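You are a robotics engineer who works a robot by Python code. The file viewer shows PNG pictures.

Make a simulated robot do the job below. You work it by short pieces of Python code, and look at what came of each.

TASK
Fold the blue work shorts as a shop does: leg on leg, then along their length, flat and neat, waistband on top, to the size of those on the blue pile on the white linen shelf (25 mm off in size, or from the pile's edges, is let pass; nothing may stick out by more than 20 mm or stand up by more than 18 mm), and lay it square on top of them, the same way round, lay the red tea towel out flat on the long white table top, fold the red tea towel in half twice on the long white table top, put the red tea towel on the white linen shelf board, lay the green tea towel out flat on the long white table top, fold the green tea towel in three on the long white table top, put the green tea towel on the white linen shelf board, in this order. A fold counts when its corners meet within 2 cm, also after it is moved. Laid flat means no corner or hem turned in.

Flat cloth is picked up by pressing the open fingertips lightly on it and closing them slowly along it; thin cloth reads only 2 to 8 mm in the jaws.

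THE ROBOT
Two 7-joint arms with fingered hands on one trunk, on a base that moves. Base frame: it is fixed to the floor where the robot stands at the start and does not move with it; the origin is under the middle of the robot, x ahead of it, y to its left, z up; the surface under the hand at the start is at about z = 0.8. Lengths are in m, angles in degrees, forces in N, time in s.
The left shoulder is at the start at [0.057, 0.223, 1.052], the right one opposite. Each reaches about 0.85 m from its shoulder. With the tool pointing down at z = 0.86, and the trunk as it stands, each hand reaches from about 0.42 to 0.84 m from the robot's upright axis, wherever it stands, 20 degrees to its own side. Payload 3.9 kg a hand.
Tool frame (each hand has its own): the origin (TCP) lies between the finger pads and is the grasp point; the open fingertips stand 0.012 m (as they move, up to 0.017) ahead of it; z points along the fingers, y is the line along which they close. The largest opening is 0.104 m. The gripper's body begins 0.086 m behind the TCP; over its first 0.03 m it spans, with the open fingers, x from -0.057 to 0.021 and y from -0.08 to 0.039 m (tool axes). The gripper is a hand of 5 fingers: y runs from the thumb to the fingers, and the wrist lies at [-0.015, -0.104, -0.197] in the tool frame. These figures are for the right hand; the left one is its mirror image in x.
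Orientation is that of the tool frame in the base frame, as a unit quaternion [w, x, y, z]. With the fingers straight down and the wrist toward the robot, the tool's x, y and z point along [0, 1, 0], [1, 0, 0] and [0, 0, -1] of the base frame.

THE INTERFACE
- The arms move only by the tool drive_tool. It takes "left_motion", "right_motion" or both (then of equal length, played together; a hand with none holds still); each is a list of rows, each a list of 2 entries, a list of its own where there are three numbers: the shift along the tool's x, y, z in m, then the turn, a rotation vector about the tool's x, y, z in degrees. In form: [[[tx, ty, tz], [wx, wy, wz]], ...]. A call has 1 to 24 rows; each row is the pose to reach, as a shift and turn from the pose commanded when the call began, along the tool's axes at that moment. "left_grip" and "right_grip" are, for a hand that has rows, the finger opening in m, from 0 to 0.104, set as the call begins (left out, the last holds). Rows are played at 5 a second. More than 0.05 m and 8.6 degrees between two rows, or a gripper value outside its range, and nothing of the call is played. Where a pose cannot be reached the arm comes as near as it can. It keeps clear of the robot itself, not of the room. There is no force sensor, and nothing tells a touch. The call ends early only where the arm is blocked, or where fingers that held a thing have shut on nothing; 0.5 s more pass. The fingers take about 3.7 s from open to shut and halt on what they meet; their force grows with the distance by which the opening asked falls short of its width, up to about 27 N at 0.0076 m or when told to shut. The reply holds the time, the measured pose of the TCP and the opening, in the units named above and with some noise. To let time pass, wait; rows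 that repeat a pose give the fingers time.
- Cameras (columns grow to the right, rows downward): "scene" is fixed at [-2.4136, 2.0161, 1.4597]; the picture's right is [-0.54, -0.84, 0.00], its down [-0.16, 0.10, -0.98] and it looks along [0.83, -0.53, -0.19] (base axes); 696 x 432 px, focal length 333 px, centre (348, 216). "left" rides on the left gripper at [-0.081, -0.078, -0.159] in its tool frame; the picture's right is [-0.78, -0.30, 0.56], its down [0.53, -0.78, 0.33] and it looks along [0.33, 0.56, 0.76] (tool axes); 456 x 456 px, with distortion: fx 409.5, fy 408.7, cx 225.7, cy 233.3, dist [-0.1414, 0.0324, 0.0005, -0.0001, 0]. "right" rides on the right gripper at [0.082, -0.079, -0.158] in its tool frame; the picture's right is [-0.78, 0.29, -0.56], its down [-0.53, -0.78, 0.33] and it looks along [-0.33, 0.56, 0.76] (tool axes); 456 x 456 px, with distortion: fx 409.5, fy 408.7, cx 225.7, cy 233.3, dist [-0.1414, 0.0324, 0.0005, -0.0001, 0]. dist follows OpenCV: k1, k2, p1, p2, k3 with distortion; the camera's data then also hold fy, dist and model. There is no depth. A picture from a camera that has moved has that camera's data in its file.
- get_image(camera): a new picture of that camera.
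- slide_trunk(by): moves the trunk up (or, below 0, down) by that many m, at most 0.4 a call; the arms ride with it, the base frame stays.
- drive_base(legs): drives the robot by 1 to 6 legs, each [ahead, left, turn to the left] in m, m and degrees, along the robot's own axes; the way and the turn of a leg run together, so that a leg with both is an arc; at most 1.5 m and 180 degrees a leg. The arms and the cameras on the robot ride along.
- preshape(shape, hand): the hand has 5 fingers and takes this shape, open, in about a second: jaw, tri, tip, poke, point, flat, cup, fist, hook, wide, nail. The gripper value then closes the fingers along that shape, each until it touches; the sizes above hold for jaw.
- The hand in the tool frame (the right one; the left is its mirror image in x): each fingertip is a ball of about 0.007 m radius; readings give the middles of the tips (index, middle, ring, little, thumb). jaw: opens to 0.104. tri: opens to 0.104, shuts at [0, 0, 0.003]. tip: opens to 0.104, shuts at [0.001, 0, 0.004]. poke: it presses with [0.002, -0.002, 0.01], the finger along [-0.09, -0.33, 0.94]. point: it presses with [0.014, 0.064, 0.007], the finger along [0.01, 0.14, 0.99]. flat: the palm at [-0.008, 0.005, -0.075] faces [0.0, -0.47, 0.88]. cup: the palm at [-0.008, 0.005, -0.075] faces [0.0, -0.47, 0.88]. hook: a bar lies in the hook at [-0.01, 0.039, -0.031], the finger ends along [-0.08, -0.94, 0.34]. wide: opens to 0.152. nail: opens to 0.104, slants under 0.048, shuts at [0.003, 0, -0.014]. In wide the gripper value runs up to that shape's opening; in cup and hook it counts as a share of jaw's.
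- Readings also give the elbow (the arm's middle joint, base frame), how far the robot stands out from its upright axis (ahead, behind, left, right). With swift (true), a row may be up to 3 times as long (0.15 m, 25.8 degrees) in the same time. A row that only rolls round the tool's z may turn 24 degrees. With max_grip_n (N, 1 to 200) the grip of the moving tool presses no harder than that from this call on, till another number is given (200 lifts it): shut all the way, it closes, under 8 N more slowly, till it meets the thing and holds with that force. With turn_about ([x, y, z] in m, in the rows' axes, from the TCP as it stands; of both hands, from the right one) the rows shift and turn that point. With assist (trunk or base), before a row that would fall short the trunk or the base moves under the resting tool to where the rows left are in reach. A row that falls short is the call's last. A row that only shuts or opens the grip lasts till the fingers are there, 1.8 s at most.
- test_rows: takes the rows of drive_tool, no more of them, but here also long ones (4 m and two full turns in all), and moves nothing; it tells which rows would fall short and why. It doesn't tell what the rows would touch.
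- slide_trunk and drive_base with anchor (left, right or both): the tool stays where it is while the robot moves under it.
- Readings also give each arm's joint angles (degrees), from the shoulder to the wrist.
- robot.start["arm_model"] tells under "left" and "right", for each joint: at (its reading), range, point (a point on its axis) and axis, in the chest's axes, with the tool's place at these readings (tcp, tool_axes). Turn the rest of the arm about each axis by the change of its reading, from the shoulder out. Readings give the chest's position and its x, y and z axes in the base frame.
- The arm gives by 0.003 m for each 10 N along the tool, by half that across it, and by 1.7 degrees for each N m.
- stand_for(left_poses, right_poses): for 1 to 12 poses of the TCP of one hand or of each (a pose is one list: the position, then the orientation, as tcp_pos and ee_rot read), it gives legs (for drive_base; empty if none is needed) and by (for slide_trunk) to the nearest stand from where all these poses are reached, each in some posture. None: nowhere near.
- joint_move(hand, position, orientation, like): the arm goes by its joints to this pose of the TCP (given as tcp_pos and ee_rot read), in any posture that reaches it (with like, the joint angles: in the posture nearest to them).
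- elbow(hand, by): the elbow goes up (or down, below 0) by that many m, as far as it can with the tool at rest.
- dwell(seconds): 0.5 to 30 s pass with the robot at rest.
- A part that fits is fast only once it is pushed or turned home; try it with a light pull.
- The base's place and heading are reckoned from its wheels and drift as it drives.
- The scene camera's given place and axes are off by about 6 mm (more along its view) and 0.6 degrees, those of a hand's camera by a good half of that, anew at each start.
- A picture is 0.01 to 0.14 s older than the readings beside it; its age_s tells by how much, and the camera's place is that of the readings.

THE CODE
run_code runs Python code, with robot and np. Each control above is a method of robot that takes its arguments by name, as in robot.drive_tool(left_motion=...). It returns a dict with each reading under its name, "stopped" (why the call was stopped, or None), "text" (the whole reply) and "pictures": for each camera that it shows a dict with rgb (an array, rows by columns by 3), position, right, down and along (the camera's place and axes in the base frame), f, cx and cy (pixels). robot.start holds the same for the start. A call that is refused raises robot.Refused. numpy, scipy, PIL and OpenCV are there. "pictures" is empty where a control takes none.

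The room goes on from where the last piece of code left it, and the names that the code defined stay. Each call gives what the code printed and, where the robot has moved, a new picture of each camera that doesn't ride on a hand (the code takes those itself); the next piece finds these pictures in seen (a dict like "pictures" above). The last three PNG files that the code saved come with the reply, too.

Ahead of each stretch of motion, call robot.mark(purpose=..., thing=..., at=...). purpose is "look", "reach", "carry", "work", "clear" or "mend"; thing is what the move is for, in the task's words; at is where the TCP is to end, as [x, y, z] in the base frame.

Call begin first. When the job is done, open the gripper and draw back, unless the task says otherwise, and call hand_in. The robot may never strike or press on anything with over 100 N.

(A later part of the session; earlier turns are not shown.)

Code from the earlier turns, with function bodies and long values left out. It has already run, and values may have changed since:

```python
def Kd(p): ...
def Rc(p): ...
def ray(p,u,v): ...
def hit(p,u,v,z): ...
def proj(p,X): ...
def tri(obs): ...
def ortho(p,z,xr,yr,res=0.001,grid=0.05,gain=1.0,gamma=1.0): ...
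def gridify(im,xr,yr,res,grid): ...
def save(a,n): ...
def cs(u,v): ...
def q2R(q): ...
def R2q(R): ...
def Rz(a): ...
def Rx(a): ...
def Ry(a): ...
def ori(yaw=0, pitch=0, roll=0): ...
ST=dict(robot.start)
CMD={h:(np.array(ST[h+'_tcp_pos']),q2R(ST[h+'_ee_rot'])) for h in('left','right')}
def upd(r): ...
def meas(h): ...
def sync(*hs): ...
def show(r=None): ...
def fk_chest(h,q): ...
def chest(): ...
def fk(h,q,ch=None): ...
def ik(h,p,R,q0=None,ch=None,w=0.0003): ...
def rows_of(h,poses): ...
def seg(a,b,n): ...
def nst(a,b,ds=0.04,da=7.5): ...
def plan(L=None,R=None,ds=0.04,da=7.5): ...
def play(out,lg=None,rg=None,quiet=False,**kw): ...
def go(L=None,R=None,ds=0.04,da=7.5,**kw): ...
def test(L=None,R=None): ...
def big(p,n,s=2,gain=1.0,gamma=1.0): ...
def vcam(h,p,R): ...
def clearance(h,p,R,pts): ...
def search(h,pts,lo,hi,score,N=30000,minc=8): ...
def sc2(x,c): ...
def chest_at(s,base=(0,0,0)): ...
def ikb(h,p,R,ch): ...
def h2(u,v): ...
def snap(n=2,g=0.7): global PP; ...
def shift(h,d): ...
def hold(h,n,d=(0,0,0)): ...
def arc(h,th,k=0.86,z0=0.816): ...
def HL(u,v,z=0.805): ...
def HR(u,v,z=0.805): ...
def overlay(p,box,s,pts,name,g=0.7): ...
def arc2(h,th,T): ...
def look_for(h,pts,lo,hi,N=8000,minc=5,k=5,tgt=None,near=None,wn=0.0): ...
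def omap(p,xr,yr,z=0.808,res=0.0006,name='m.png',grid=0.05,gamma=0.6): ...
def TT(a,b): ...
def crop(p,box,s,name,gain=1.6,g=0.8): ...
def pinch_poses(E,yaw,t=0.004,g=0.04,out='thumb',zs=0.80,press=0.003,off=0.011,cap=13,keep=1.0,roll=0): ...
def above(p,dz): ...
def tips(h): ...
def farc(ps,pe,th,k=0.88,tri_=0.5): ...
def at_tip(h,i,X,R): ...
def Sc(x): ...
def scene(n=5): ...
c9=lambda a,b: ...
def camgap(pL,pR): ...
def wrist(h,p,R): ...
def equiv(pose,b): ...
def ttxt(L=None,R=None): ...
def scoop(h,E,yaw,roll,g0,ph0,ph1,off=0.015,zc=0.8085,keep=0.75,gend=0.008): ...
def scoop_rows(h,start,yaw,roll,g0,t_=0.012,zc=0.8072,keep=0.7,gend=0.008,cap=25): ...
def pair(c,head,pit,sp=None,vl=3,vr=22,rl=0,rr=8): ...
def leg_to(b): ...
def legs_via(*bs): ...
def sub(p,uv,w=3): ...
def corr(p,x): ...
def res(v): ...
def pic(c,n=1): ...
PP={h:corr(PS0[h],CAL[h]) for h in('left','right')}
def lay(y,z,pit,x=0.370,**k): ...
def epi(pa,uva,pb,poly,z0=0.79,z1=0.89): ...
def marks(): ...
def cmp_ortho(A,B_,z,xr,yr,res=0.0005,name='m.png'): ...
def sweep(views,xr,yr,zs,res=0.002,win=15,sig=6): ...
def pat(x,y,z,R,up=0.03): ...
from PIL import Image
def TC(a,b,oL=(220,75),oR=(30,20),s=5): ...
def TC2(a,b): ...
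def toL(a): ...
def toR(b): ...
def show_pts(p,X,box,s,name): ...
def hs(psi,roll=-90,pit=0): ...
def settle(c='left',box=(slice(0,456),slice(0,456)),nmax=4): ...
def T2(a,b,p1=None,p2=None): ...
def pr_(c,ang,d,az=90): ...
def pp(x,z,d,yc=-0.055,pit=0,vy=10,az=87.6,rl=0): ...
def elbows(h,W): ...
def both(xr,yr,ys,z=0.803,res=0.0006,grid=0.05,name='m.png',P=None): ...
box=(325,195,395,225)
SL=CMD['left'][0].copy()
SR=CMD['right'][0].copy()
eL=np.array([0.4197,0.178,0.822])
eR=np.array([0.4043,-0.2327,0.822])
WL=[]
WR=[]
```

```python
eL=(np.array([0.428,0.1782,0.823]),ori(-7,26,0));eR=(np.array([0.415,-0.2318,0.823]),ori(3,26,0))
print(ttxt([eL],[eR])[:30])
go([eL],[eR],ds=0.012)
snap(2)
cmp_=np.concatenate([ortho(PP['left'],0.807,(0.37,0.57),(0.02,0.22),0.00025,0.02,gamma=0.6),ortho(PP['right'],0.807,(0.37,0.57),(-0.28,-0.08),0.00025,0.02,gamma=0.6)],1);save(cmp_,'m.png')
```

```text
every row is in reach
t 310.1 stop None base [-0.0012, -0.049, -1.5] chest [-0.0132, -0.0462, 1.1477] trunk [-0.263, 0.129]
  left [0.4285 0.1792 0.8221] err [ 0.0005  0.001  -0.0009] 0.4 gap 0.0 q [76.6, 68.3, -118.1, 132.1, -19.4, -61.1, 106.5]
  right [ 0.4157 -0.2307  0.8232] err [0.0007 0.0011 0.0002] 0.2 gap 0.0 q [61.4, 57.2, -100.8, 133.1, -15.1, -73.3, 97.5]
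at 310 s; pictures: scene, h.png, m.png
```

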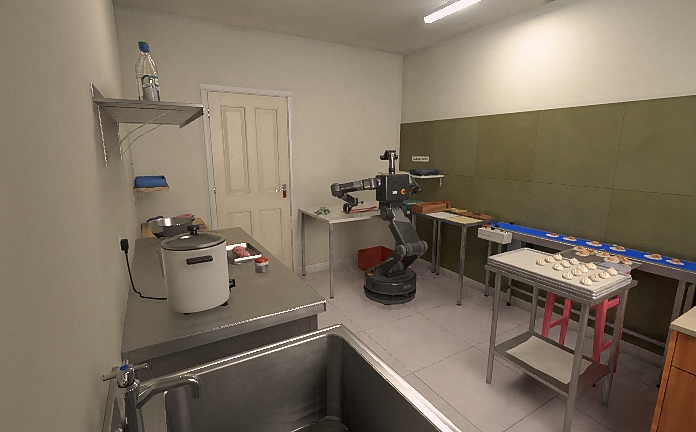

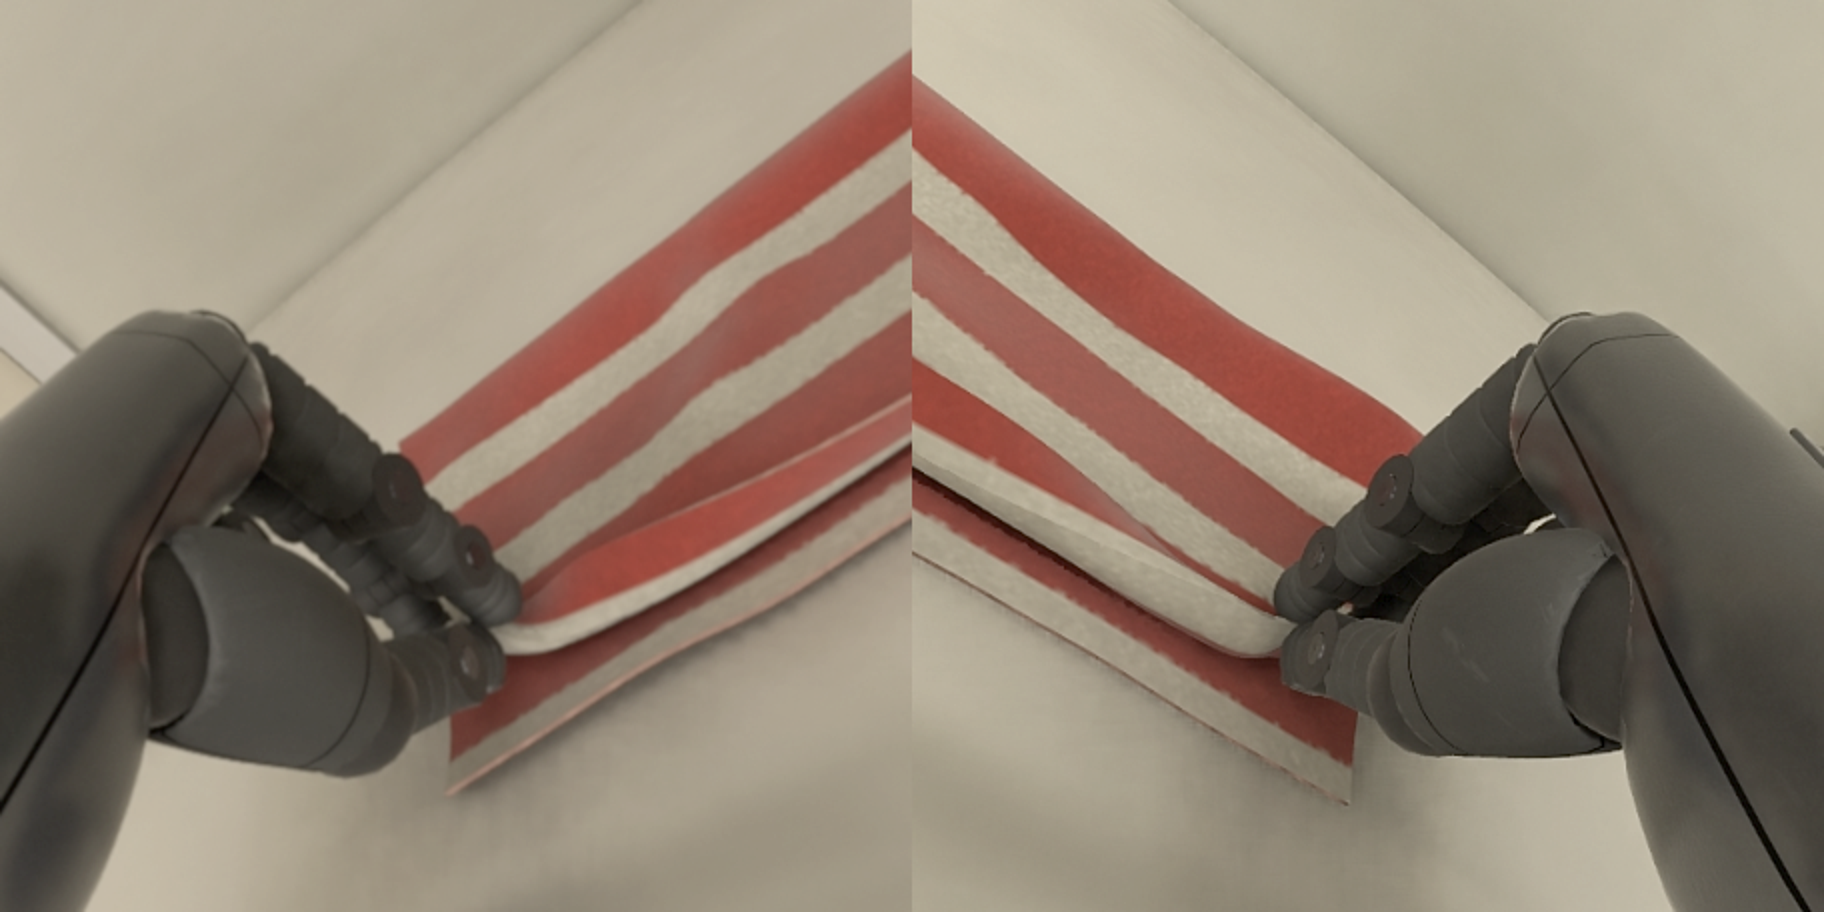

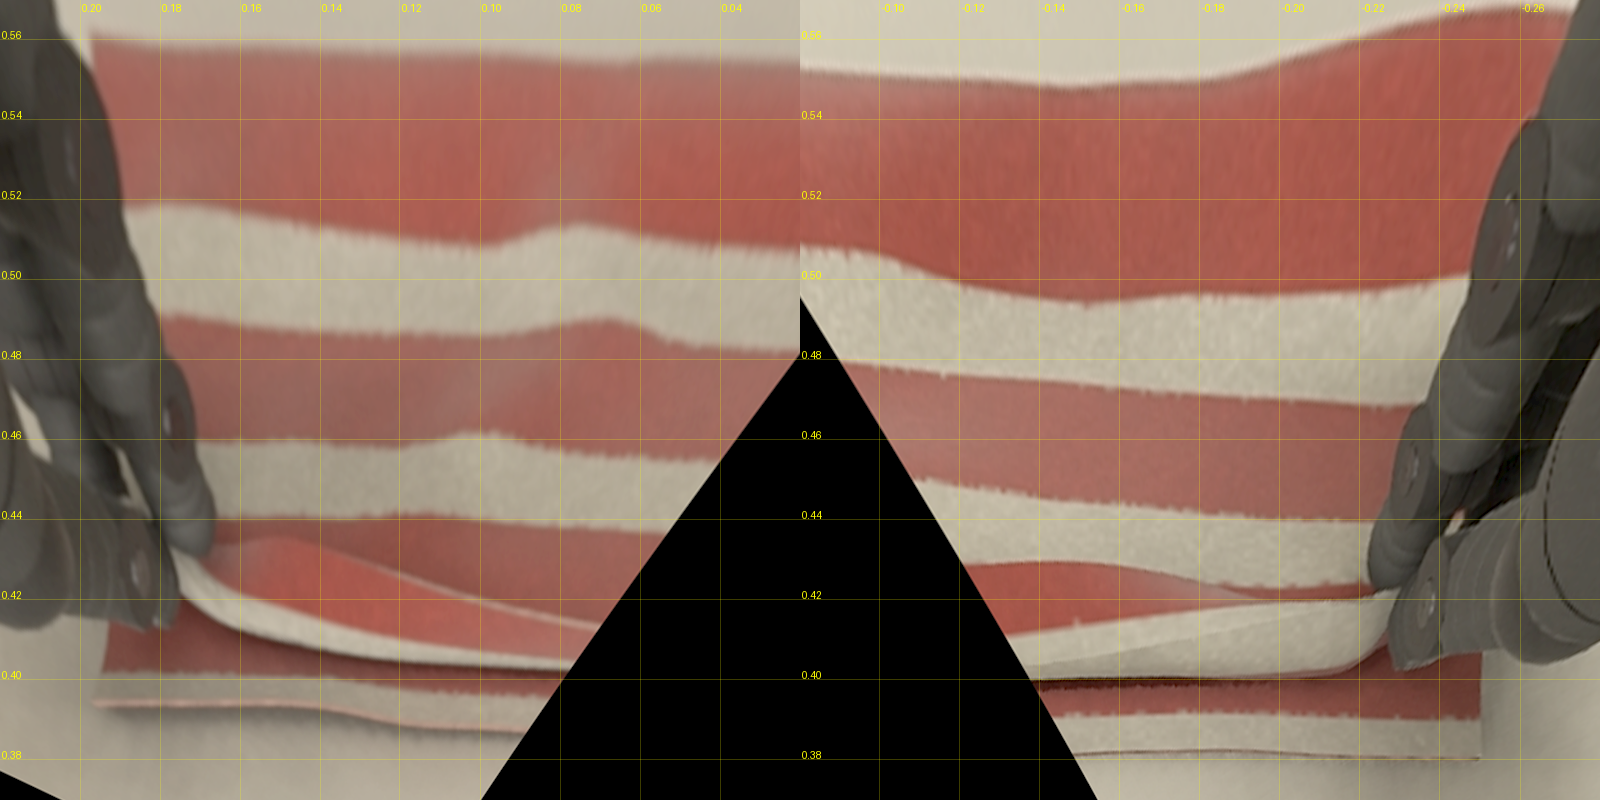

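```python
def foldpath(seq,eLp,eRp,d=np.array([0.9993,-0.0375,0]),yl=-7,yr=3):
    WL=[(eLp*[1,1,0]+d*dx+[0,0,z],ori(yl,p,0)) for dx,z,p in seq];WR=[(eRp*[1,1,0]+d*dx+[0,0,z],ori(yr,p,0)) for dx,z,p in seq]
    return WL,WR
WL,WR=foldpath([(0.02,0.858,22),(0.09,0.922,14),(0.128,0.928,10),(0.078,0.893,16),(0.036,0.853,22),(0.012,0.828,26)],eL[0],eR[0])
print(ttxt(WL,WR)[:30])
robot.mark(purpose='mend',thing='red tea towel',at=eL[0].tolist())
go(WL,WR,ds=[0.02,0.028,0.02,0.022,0.022,0.016])
snap(2)
cmp_=np.concatenate([ortho(PP['left'],0.807,(0.37,0.59),(0.02,0.22),0.00025,0.02,gamma=0.6),ortho(PP['right'],0.807,(0.37,0.59),(-0.28,-0.08),0.00025,0.02,gamma=0.6)],1);save(cmp_,'m.png')
```

```text
every row is in reach
t 314.1 stop None base [-0.0012, -0.049, -1.5] chest [-0.0132, -0.0461, 1.1471] trunk [-0.263, 0.129]
  left [0.4405 0.1789 0.8276] err [ 0.0005  0.0012 -0.0004] 0.3 gap 0.0 q [78.4, 68.0, -117.3, 131.0, -16.7, -59.4, 105.5]
  right [ 0.4269 -0.2314  0.8281] err [-0.0001  0.0009  0.0001] 0.3 gap 0.0 q [62.2, 57.2, -98.9, 132.0, -12.4, -71.5, 95.9]
at 315 s; pictures: scene, h.png, m.png
```

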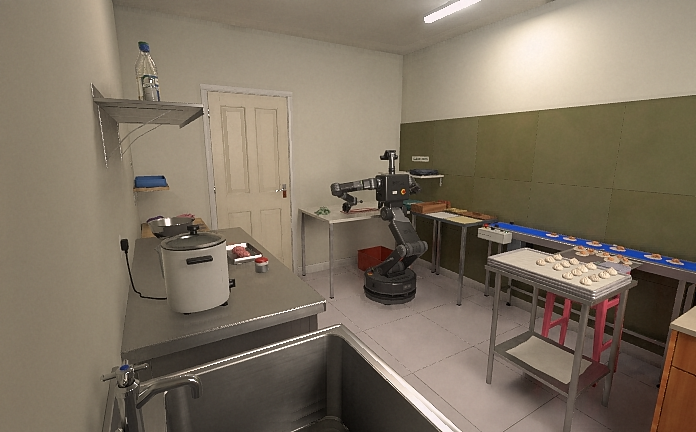

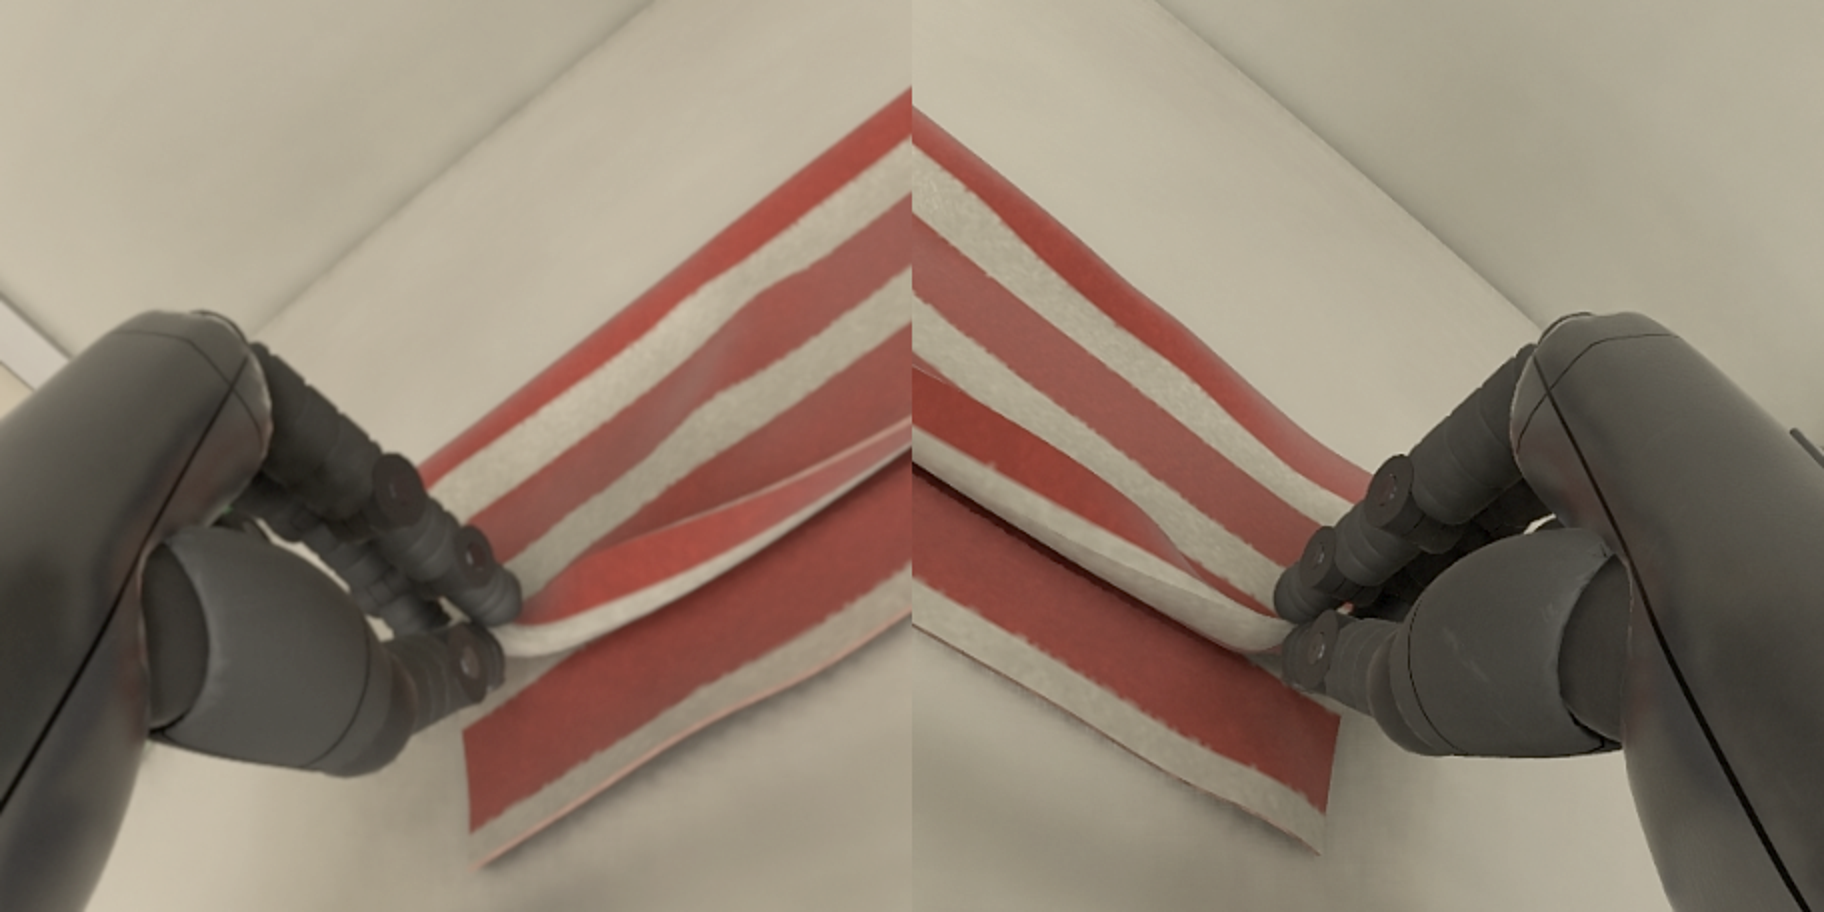

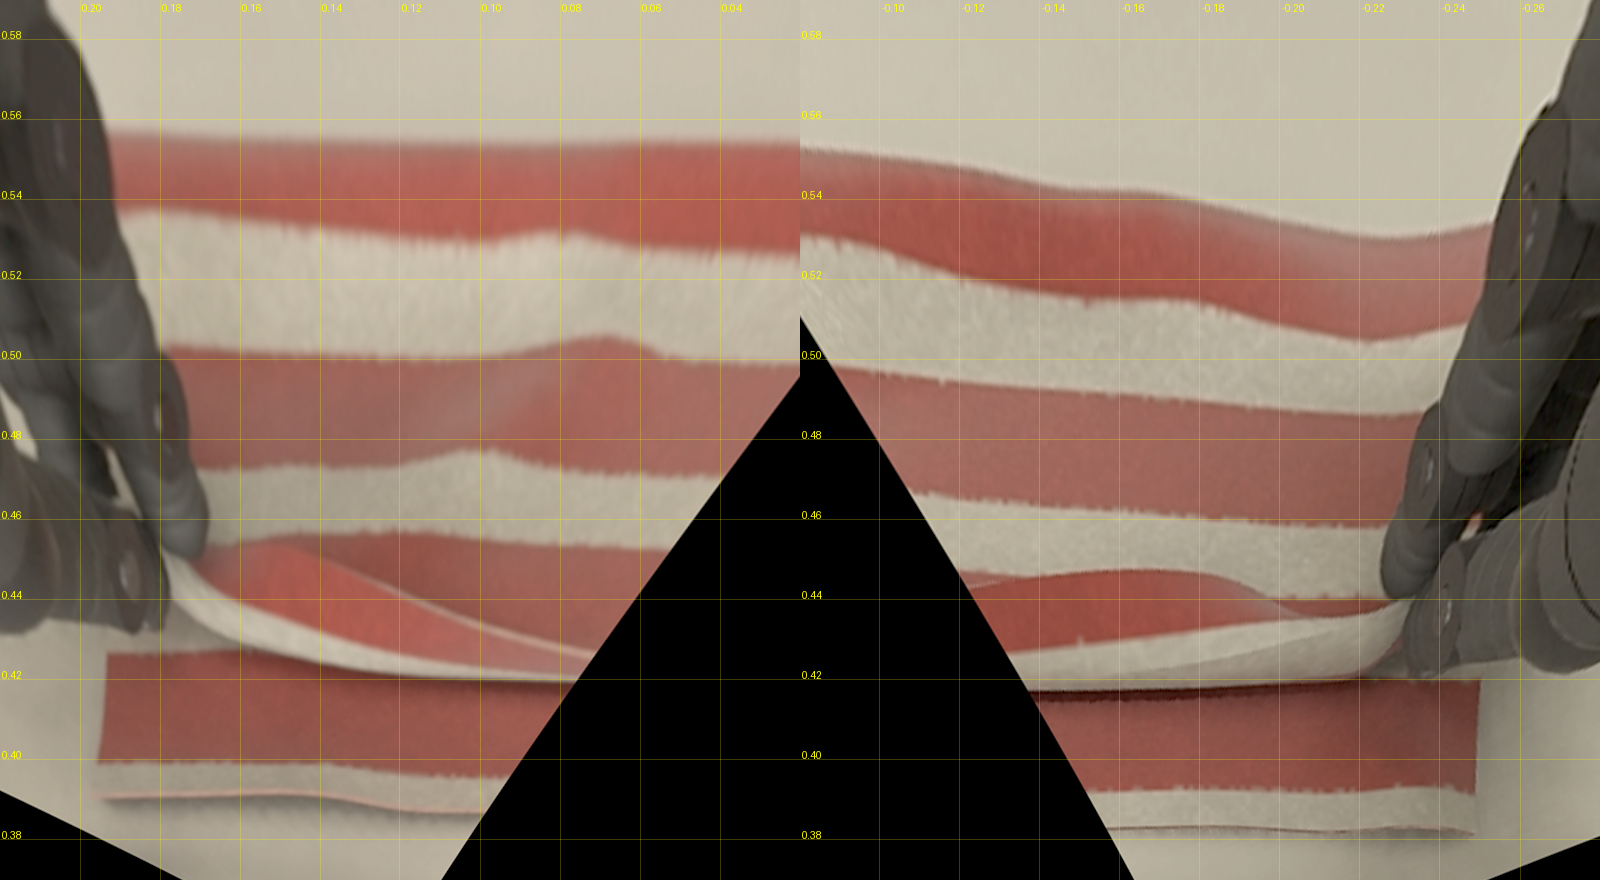

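```python
robot.mark(purpose='clear',thing='red tea towel',at=[0.41,0.18,0.88])
a=shift('left',(-0.012,0,-0.001));b=shift('right',(-0.012,0,-0.001))
play({'left':seg(CMD['left'],a,5),'right':seg(CMD['right'],b,5)},lg=0.03,rg=0.03,quiet=True)
snap(1);Image.open('h.png').save('h0.png')
WL=[(a[0]+[-0.025,0.002,0.004],ori(-7,18,0)),(a[0]+[-0.02,0.01,0.06],ori(-15,5,0))]
WR=[(b[0]+[-0.025,-0.002,0.004],ori(3,18,0)),(b[0]+[-0.02,-0.01,0.06],ori(12,5,0))]
print(ttxt(WL,WR)[:100])
go(WL,WR,ds=[0.012,0.025])
snap(2)
```

```text
every row is in reach
t 318.5 stop None base [-0.0013, -0.0489, -1.5] chest [-0.013, -0.0457, 1.1483] trunk [-0.263, 0.129]
  left [0.4083 0.1887 0.8856] err [ 0.0003  0.001  -0.0014] 0.4 gap 0.0305 q [102.9, 75.1, -117.7, 135.4, 38.5, -51.4, 66.8]
  right [ 0.3957 -0.2408  0.8871] err [0.0007 0.0015 0.0001] 0.4 gap 0.0307 q [82.5, 64.0, -94.7, 136.8, 36.6, -65.5, 70.8]
at 318 s; pictures: scene, h0.png, h.png
```

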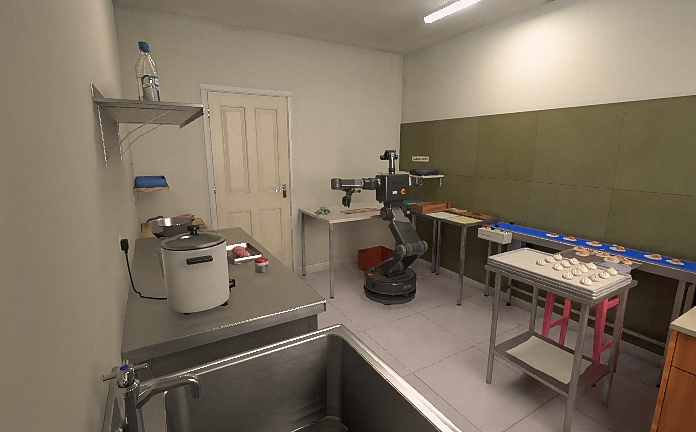

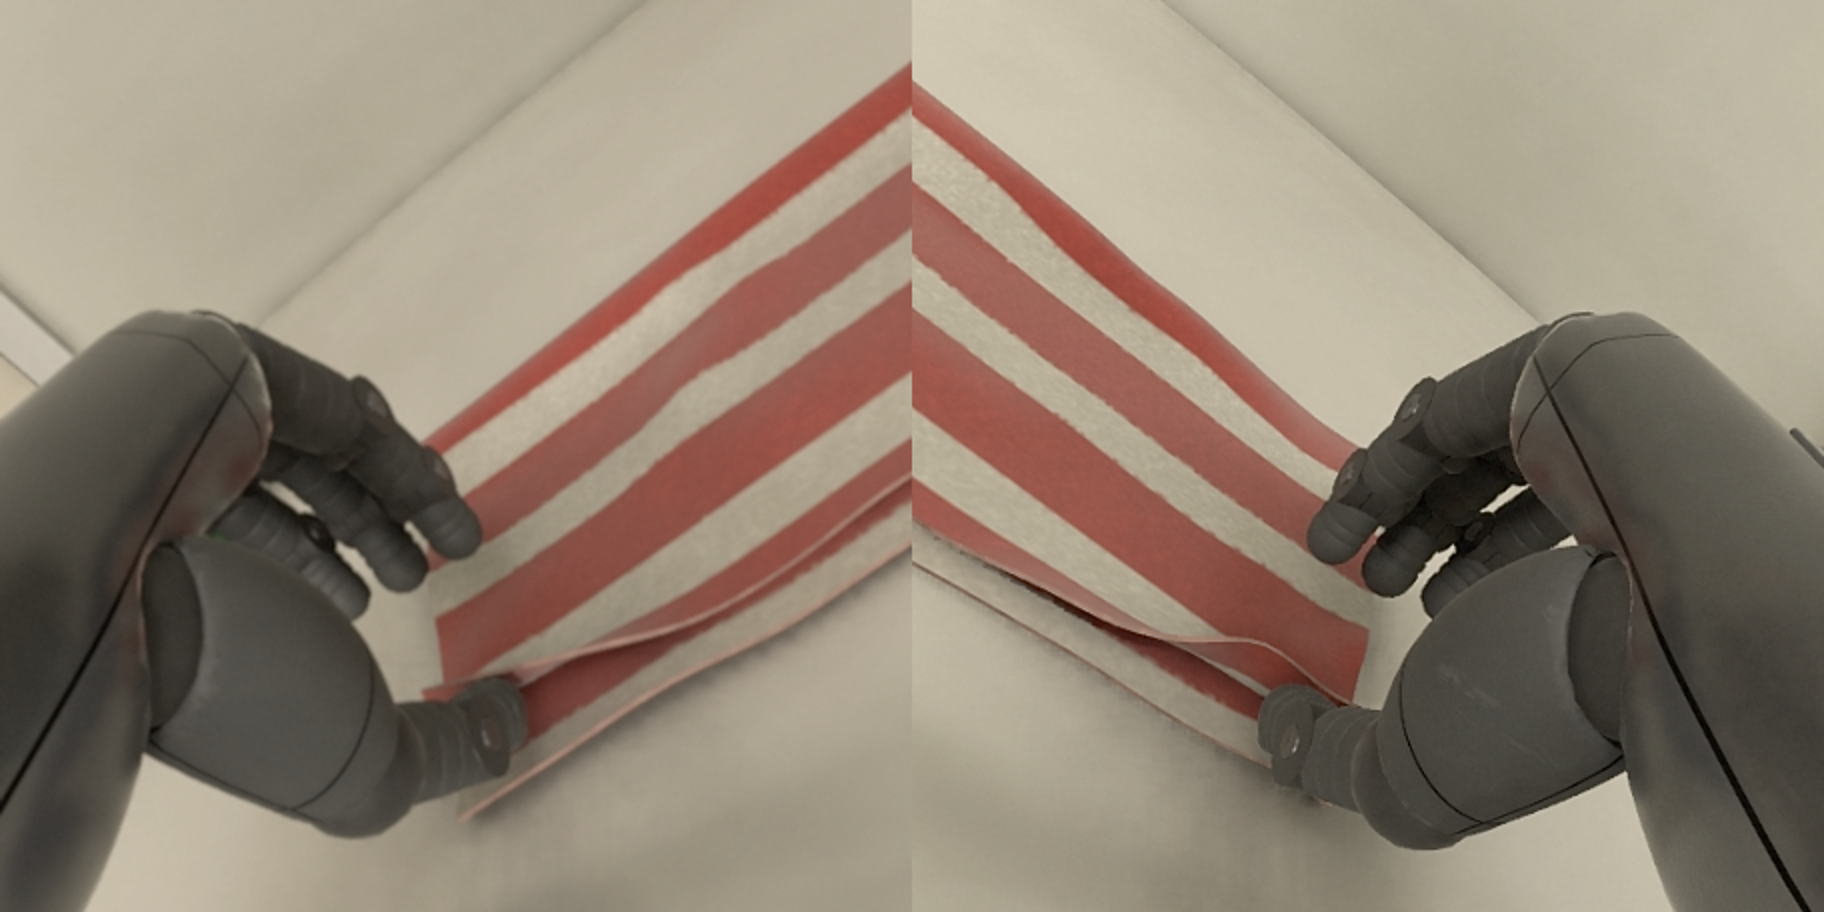

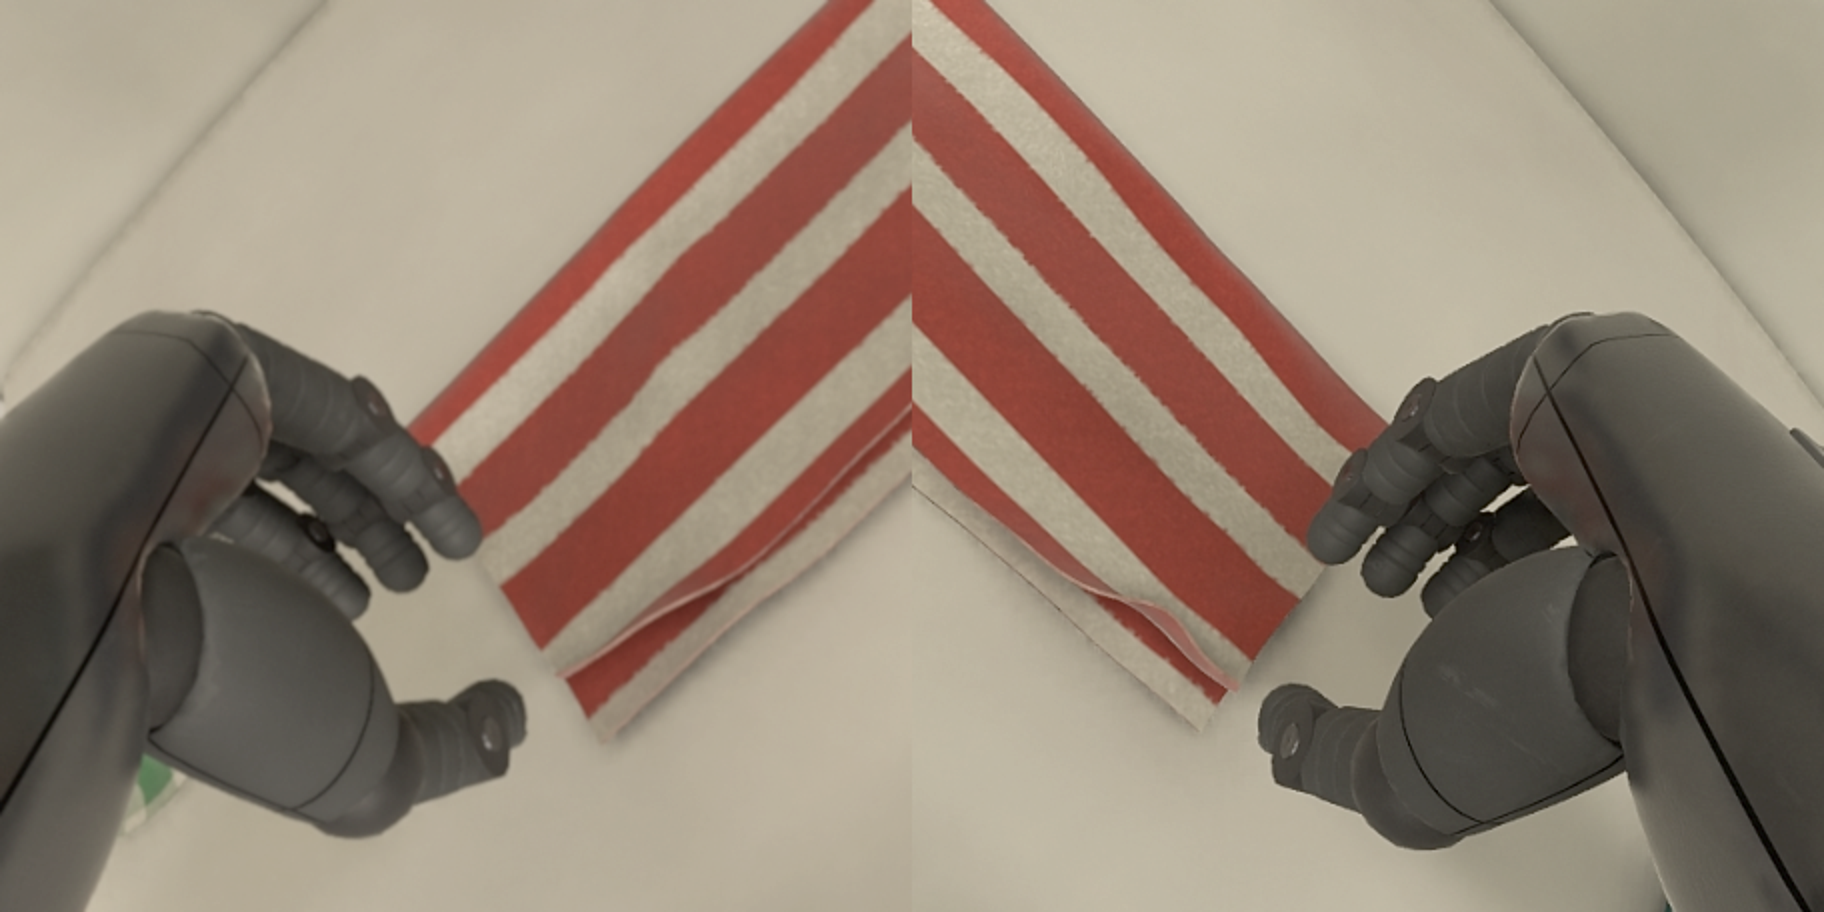

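```python
print('L',HL(503,586,0.807),HL(543,650,0.807),HL(605,743,0.805),[HL(558,676,z) for z in(0.81,0.82,0.825)],[HL(690,597,z) for z in(0.82,0.825)])
print('R',HR(1298,600,0.807),HR(1255,661,0.807),HR(1203,731,0.805),[HR(1238,689,z) for z in(0.81,0.82,0.825)],[HR(1150,605,z) for z in(0.82,0.825)])
cmp_=np.concatenate([ortho(PP['left'],0.807,(0.37,0.59),(0.02,0.22),0.00025,0.02,gamma=0.6),ortho(PP['right'],0.807,(0.37,0.59),(-0.28,-0.08),0.00025,0.02,gamma=0.6)],1);save(cmp_,'m.png')
sc=scene(6);crop(sc,box,16,'s.png',gain=1.15)
```

```text
L [0.4583 0.1953 0.807 ] [0.4291 0.1968 0.807 ] [0.3925 0.1984 0.805 ] [array([0.4169, 0.1969, 0.81  ]), array([0.4115, 0.1941, 0.82  ]), array([0.4088, 0.1927, 0.825 ])] [array([0.401 , 0.1495, 0.82  ]), array([0.3985, 0.1491, 0.825 ])]
R [ 0.4431 -0.2562  0.807 ] [ 0.4146 -0.2549  0.807 ] [ 0.3861 -0.2535  0.805 ] [array([ 0.4018, -0.2542,  0.81  ]), array([ 0.3969, -0.2511,  0.82  ]), array([ 0.3945, -0.2496,  0.825 ])] [array([ 0.3992, -0.215 ,  0.82  ]), array([ 0.3967, -0.2143,  0.825 ])]
at 318 s; pictures: m.png, s.png
```

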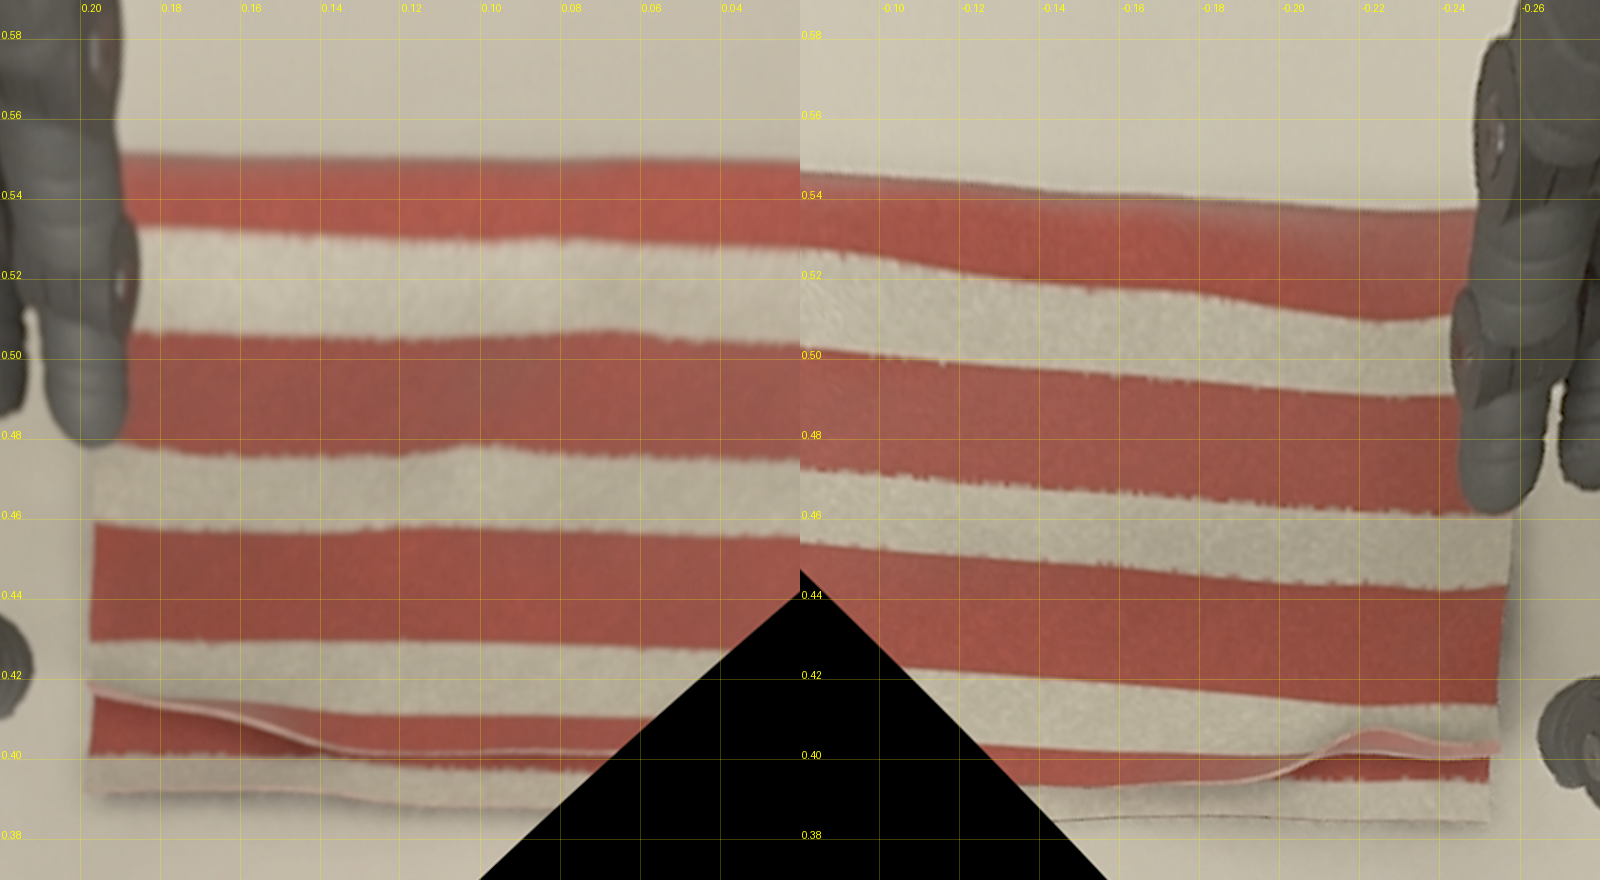

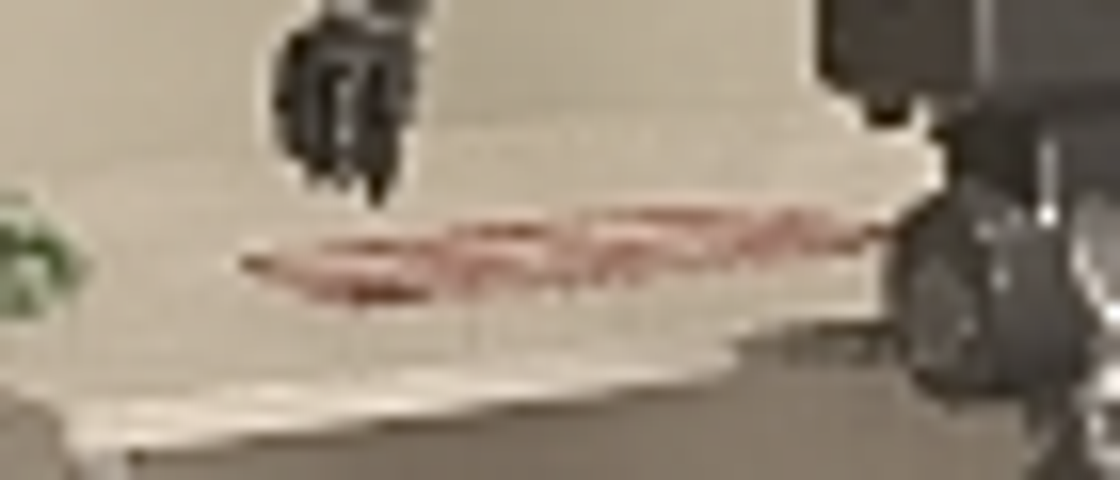

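```python
RL=ori(-2,-3,-5);RR=ori(-2,-3,5)
seqL=[(0.430,0.826),(0.426,0.8155),(0.412,0.8145),(0.409,0.8115),(0.403,0.8115),(0.403,0.825)]
seqR=[(0.417,0.826),(0.413,0.8155),(0.398,0.8145),(0.395,0.8115),(0.392,0.8115),(0.392,0.825)]
WL=[at_tip('left',1,(x,0.174,z),RL) for x,z in seqL];WR=[at_tip('right',1,(x,-0.232,z),RR) for x,z in seqR]
WL.append(above(WL[-1],0.04));WR.append(above(WR[-1],0.04))
print(ttxt(WL,WR)[:100])
robot.mark(purpose='work',thing='red tea towel',at=WL[4][0].round(3).tolist())
go(WL,WR,ds=[0.025,0.01,0.008,0.004,0.003,0.014,0.025])
snap(2)
cmp_=np.concatenate([ortho(PP['left'],0.807,(0.37,0.59),(0.02,0.22),0.00025,0.02,gamma=0.6),ortho(PP['right'],0.807,(0.37,0.59),(-0.28,-0.08),0.00025,0.02,gamma=0.6)],1);save(cmp_,'m.png')
```

```text
every row is in reach
t 321.7 stop None base [-0.0013, -0.049, -1.5] chest [-0.0129, -0.0462, 1.1472] trunk [-0.263, 0.129]
  left [0.3803 0.1653 0.8695] err [-0.0003  0.0004 -0.0012] 0.3 gap 0.0302 q [101.0, 68.7, -116.6, 137.6, 42.6, -62.3, 84.8]
  right [ 0.3717 -0.2198  0.8714] err [0.0003 0.0009 0.0007] 0.3 gap 0.0307 q [79.4, 57.4, -92.1, 137.5, 40.6, -77.9, 87.6]
at 322 s; pictures: scene, h.png, m.png
```

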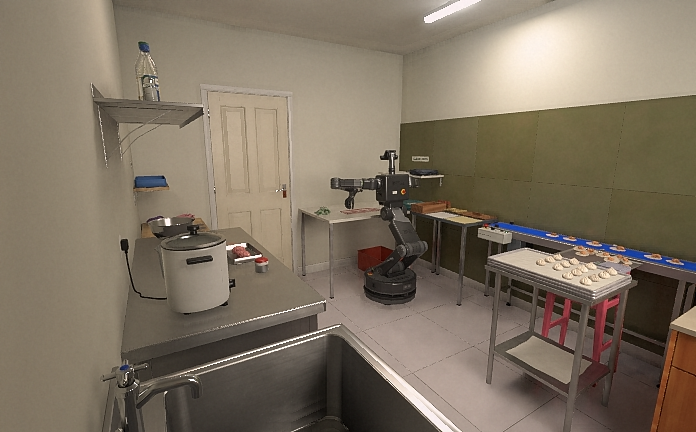

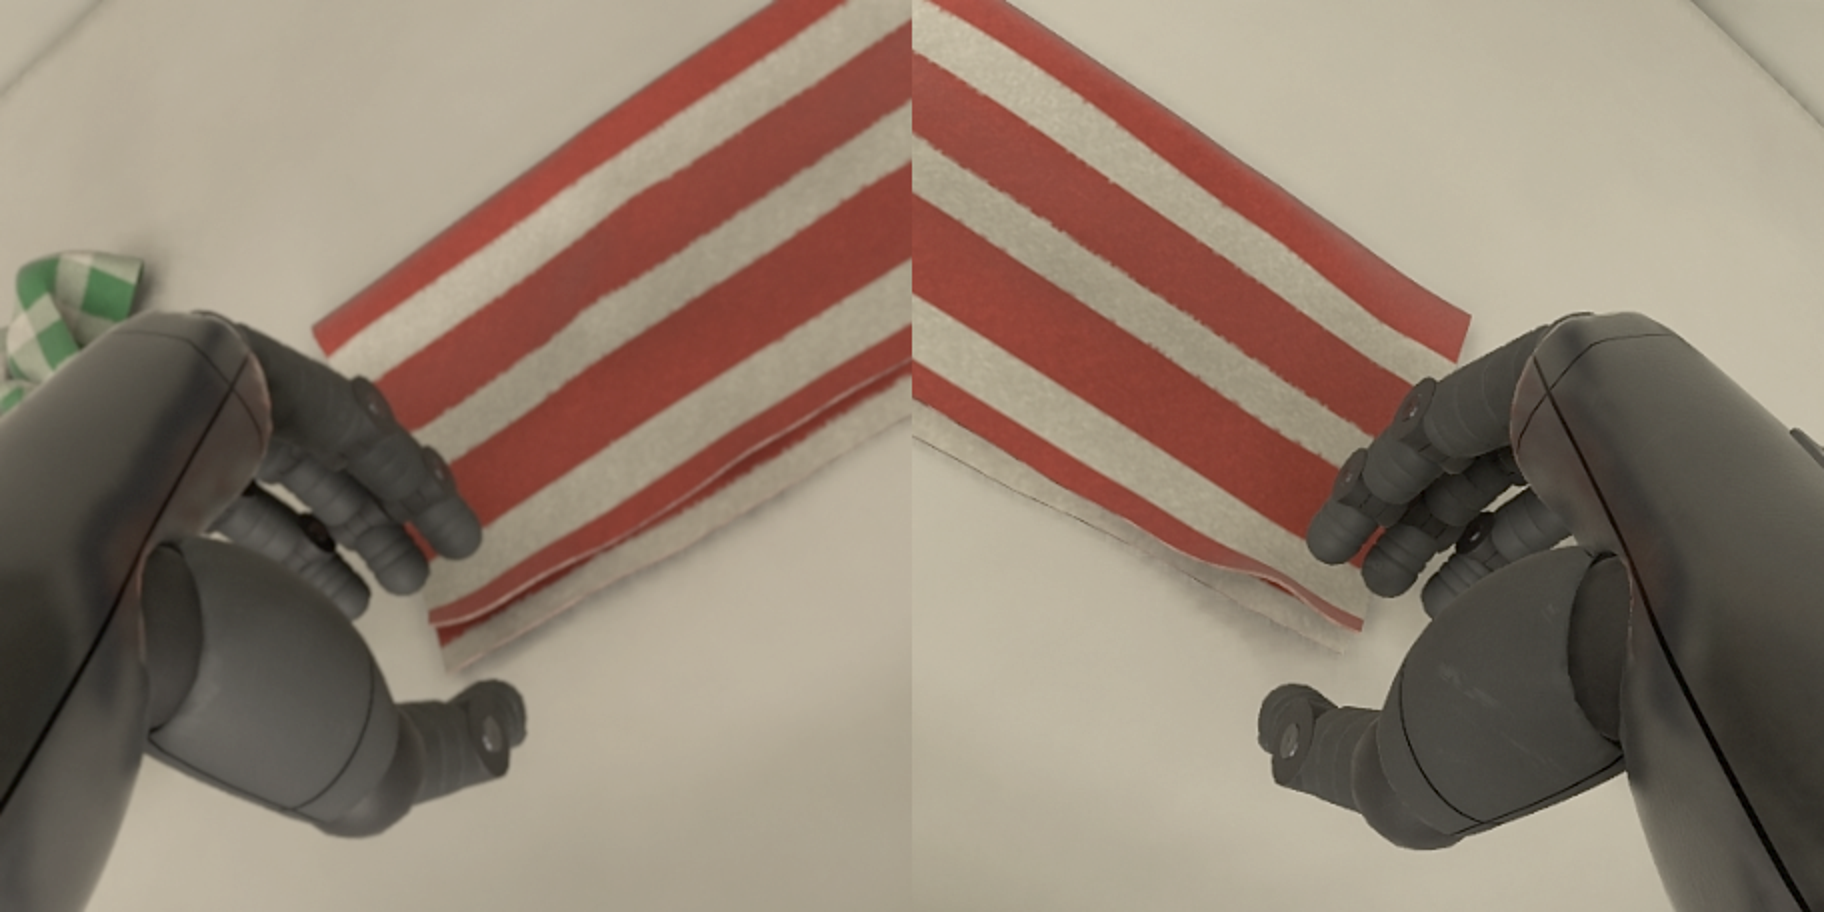

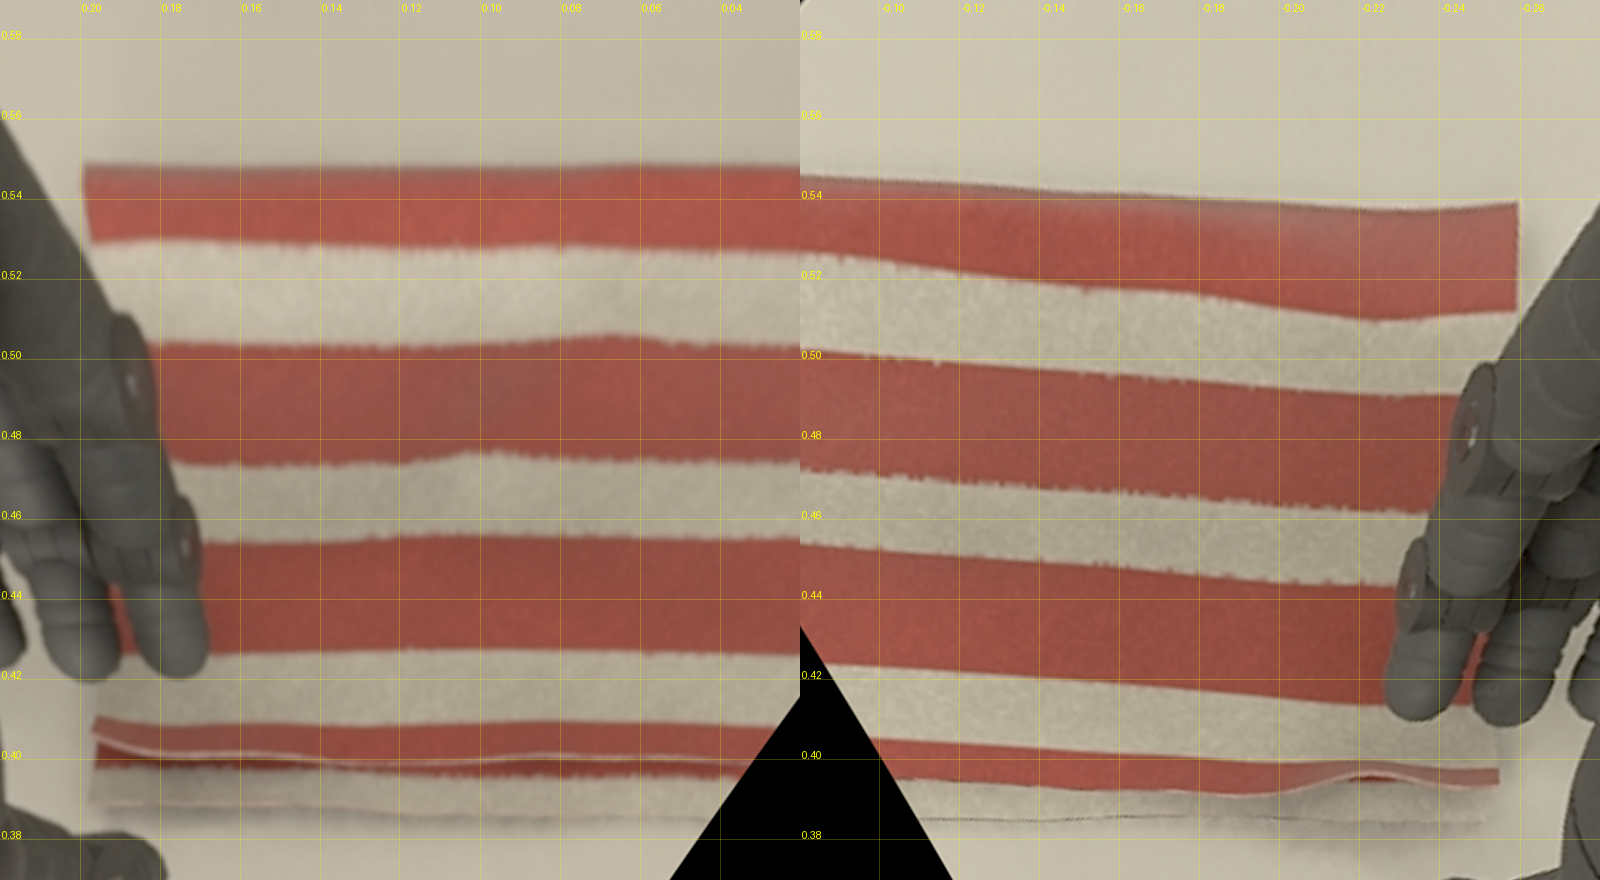

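```python
E2=(0.462,0.1985)
st2,rows2=pinch_poses(E2,-92,t=0.004,g=0.034,out='thumb',zs=0.8025,press=0.003,off=0.012,keep=0.75)
print(st2[0],rows2[-1][0],len(rows2))
Wf=[above(st2,0.05),st2,(np.array([0.458,-0.03,0.99]),ori(-92,-5,0)),(np.array([0.452,-0.215,0.83]),ori(-92,-22,0))]
print(ttxt(Wf,None)[:200]);print([ik('left',*w) for w in Wf])
pts=[(0.385,-0.254,0.805),(0.538,-0.259,0.81),(0.46,-0.256,0.805),(0.39,-0.03,0.81),(0.545,-0.03,0.81)]
VR=look_for('right',pts,[0.28,-0.42,0.92,10,-30,-20],[0.50,-0.34,1.10,70,10,20],N=8000,minc=8,k=8)
print([elbows('right',[v])[0] for v in VR])
```

```text
[0.46155639 0.18579671 0.81213612] [0.46117704 0.1749335  0.81167262] 6
every row is in reach
[(array([  97.,   58., -114.,   89.,  139.,  -56.,  -83.]), 0.0, 0.0), (array([  95.,   55., -119.,   85.,  144.,  -51.,  -91.]), 0.0, 0.0), (array([104.,  31., -96.,  93., 116., -61., -33.]), 0.0, 0.0), (array([ 82., -12., -90.,  55.,  86., -71., -25.]), 0.0, 0.0)]
0.727 [0.494, -0.342, 1.061, 53.0, -24.0, 11.0] 10 [  97.   44.  -70.   71.   99. -104.  -18.] [ 0.45 -0.31  1.25]
0.713 [0.458, -0.343, 1.072, 51.0, -16.0, 9.0] 28 [ 98.  55. -70.  87. 105. -95. -13.] [ 0.39 -0.33  1.26]
0.707 [0.482, -0.343, 1.026, 60.0, -17.0, 13.0] 17 [ 94.  50. -74.  77. 107. -95. -25.] [ 0.43 -0.34  1.21]
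0.703 [0.434, -0.346, 1.081, 50.0, -13.0, 2.0] 27 [ 96.  61. -65.  98. 102. -93. -10.] [ 0.35 -0.33  1.26]
0.697 [0.421, -0.364, 1.089, 40.0, -18.0, 7.0] 9 [ 99.  62. -69.  96. 104. -98.  -0.] [ 0.36 -0.33  1.27]
0.696 [0.435, -0.364, 1.098, 50.0, -21.0, 7.0] 13 [ 100.   56.  -68.   88.  104. -104.  -11.] [ 0.38 -0.33  1.28]
0.695 [0.436, -0.342, 1.067, 56.0, -11.0, 0.0] 35 [ 96.  62. -68. 100. 104. -89. -17.] [ 0.34 -0.34  1.24]
0.692 [0.47, -0.341, 1.092, 52.0, -8.0, 14.0] 31 [ 95.  55. -64.  81. 110. -94. -16.] [ 0.4  -0.36  1.27]
553
[[0.261, -0.491, 1.167, 0.0], [0.214, -0.534, 1.168, 0.0], [0.238, -0.515, 1.153, 0.0], [0.185, -0.553, 1.161, 0.0], [0.18, -0.556, 1.169, 0.0], [0.208, -0.537, 1.175, 0.0], [0.181, -0.556, 1.16, 0.0], [0.214, -0.534, 1.16, 0.0]]
at 322 s; pictures: scene
```

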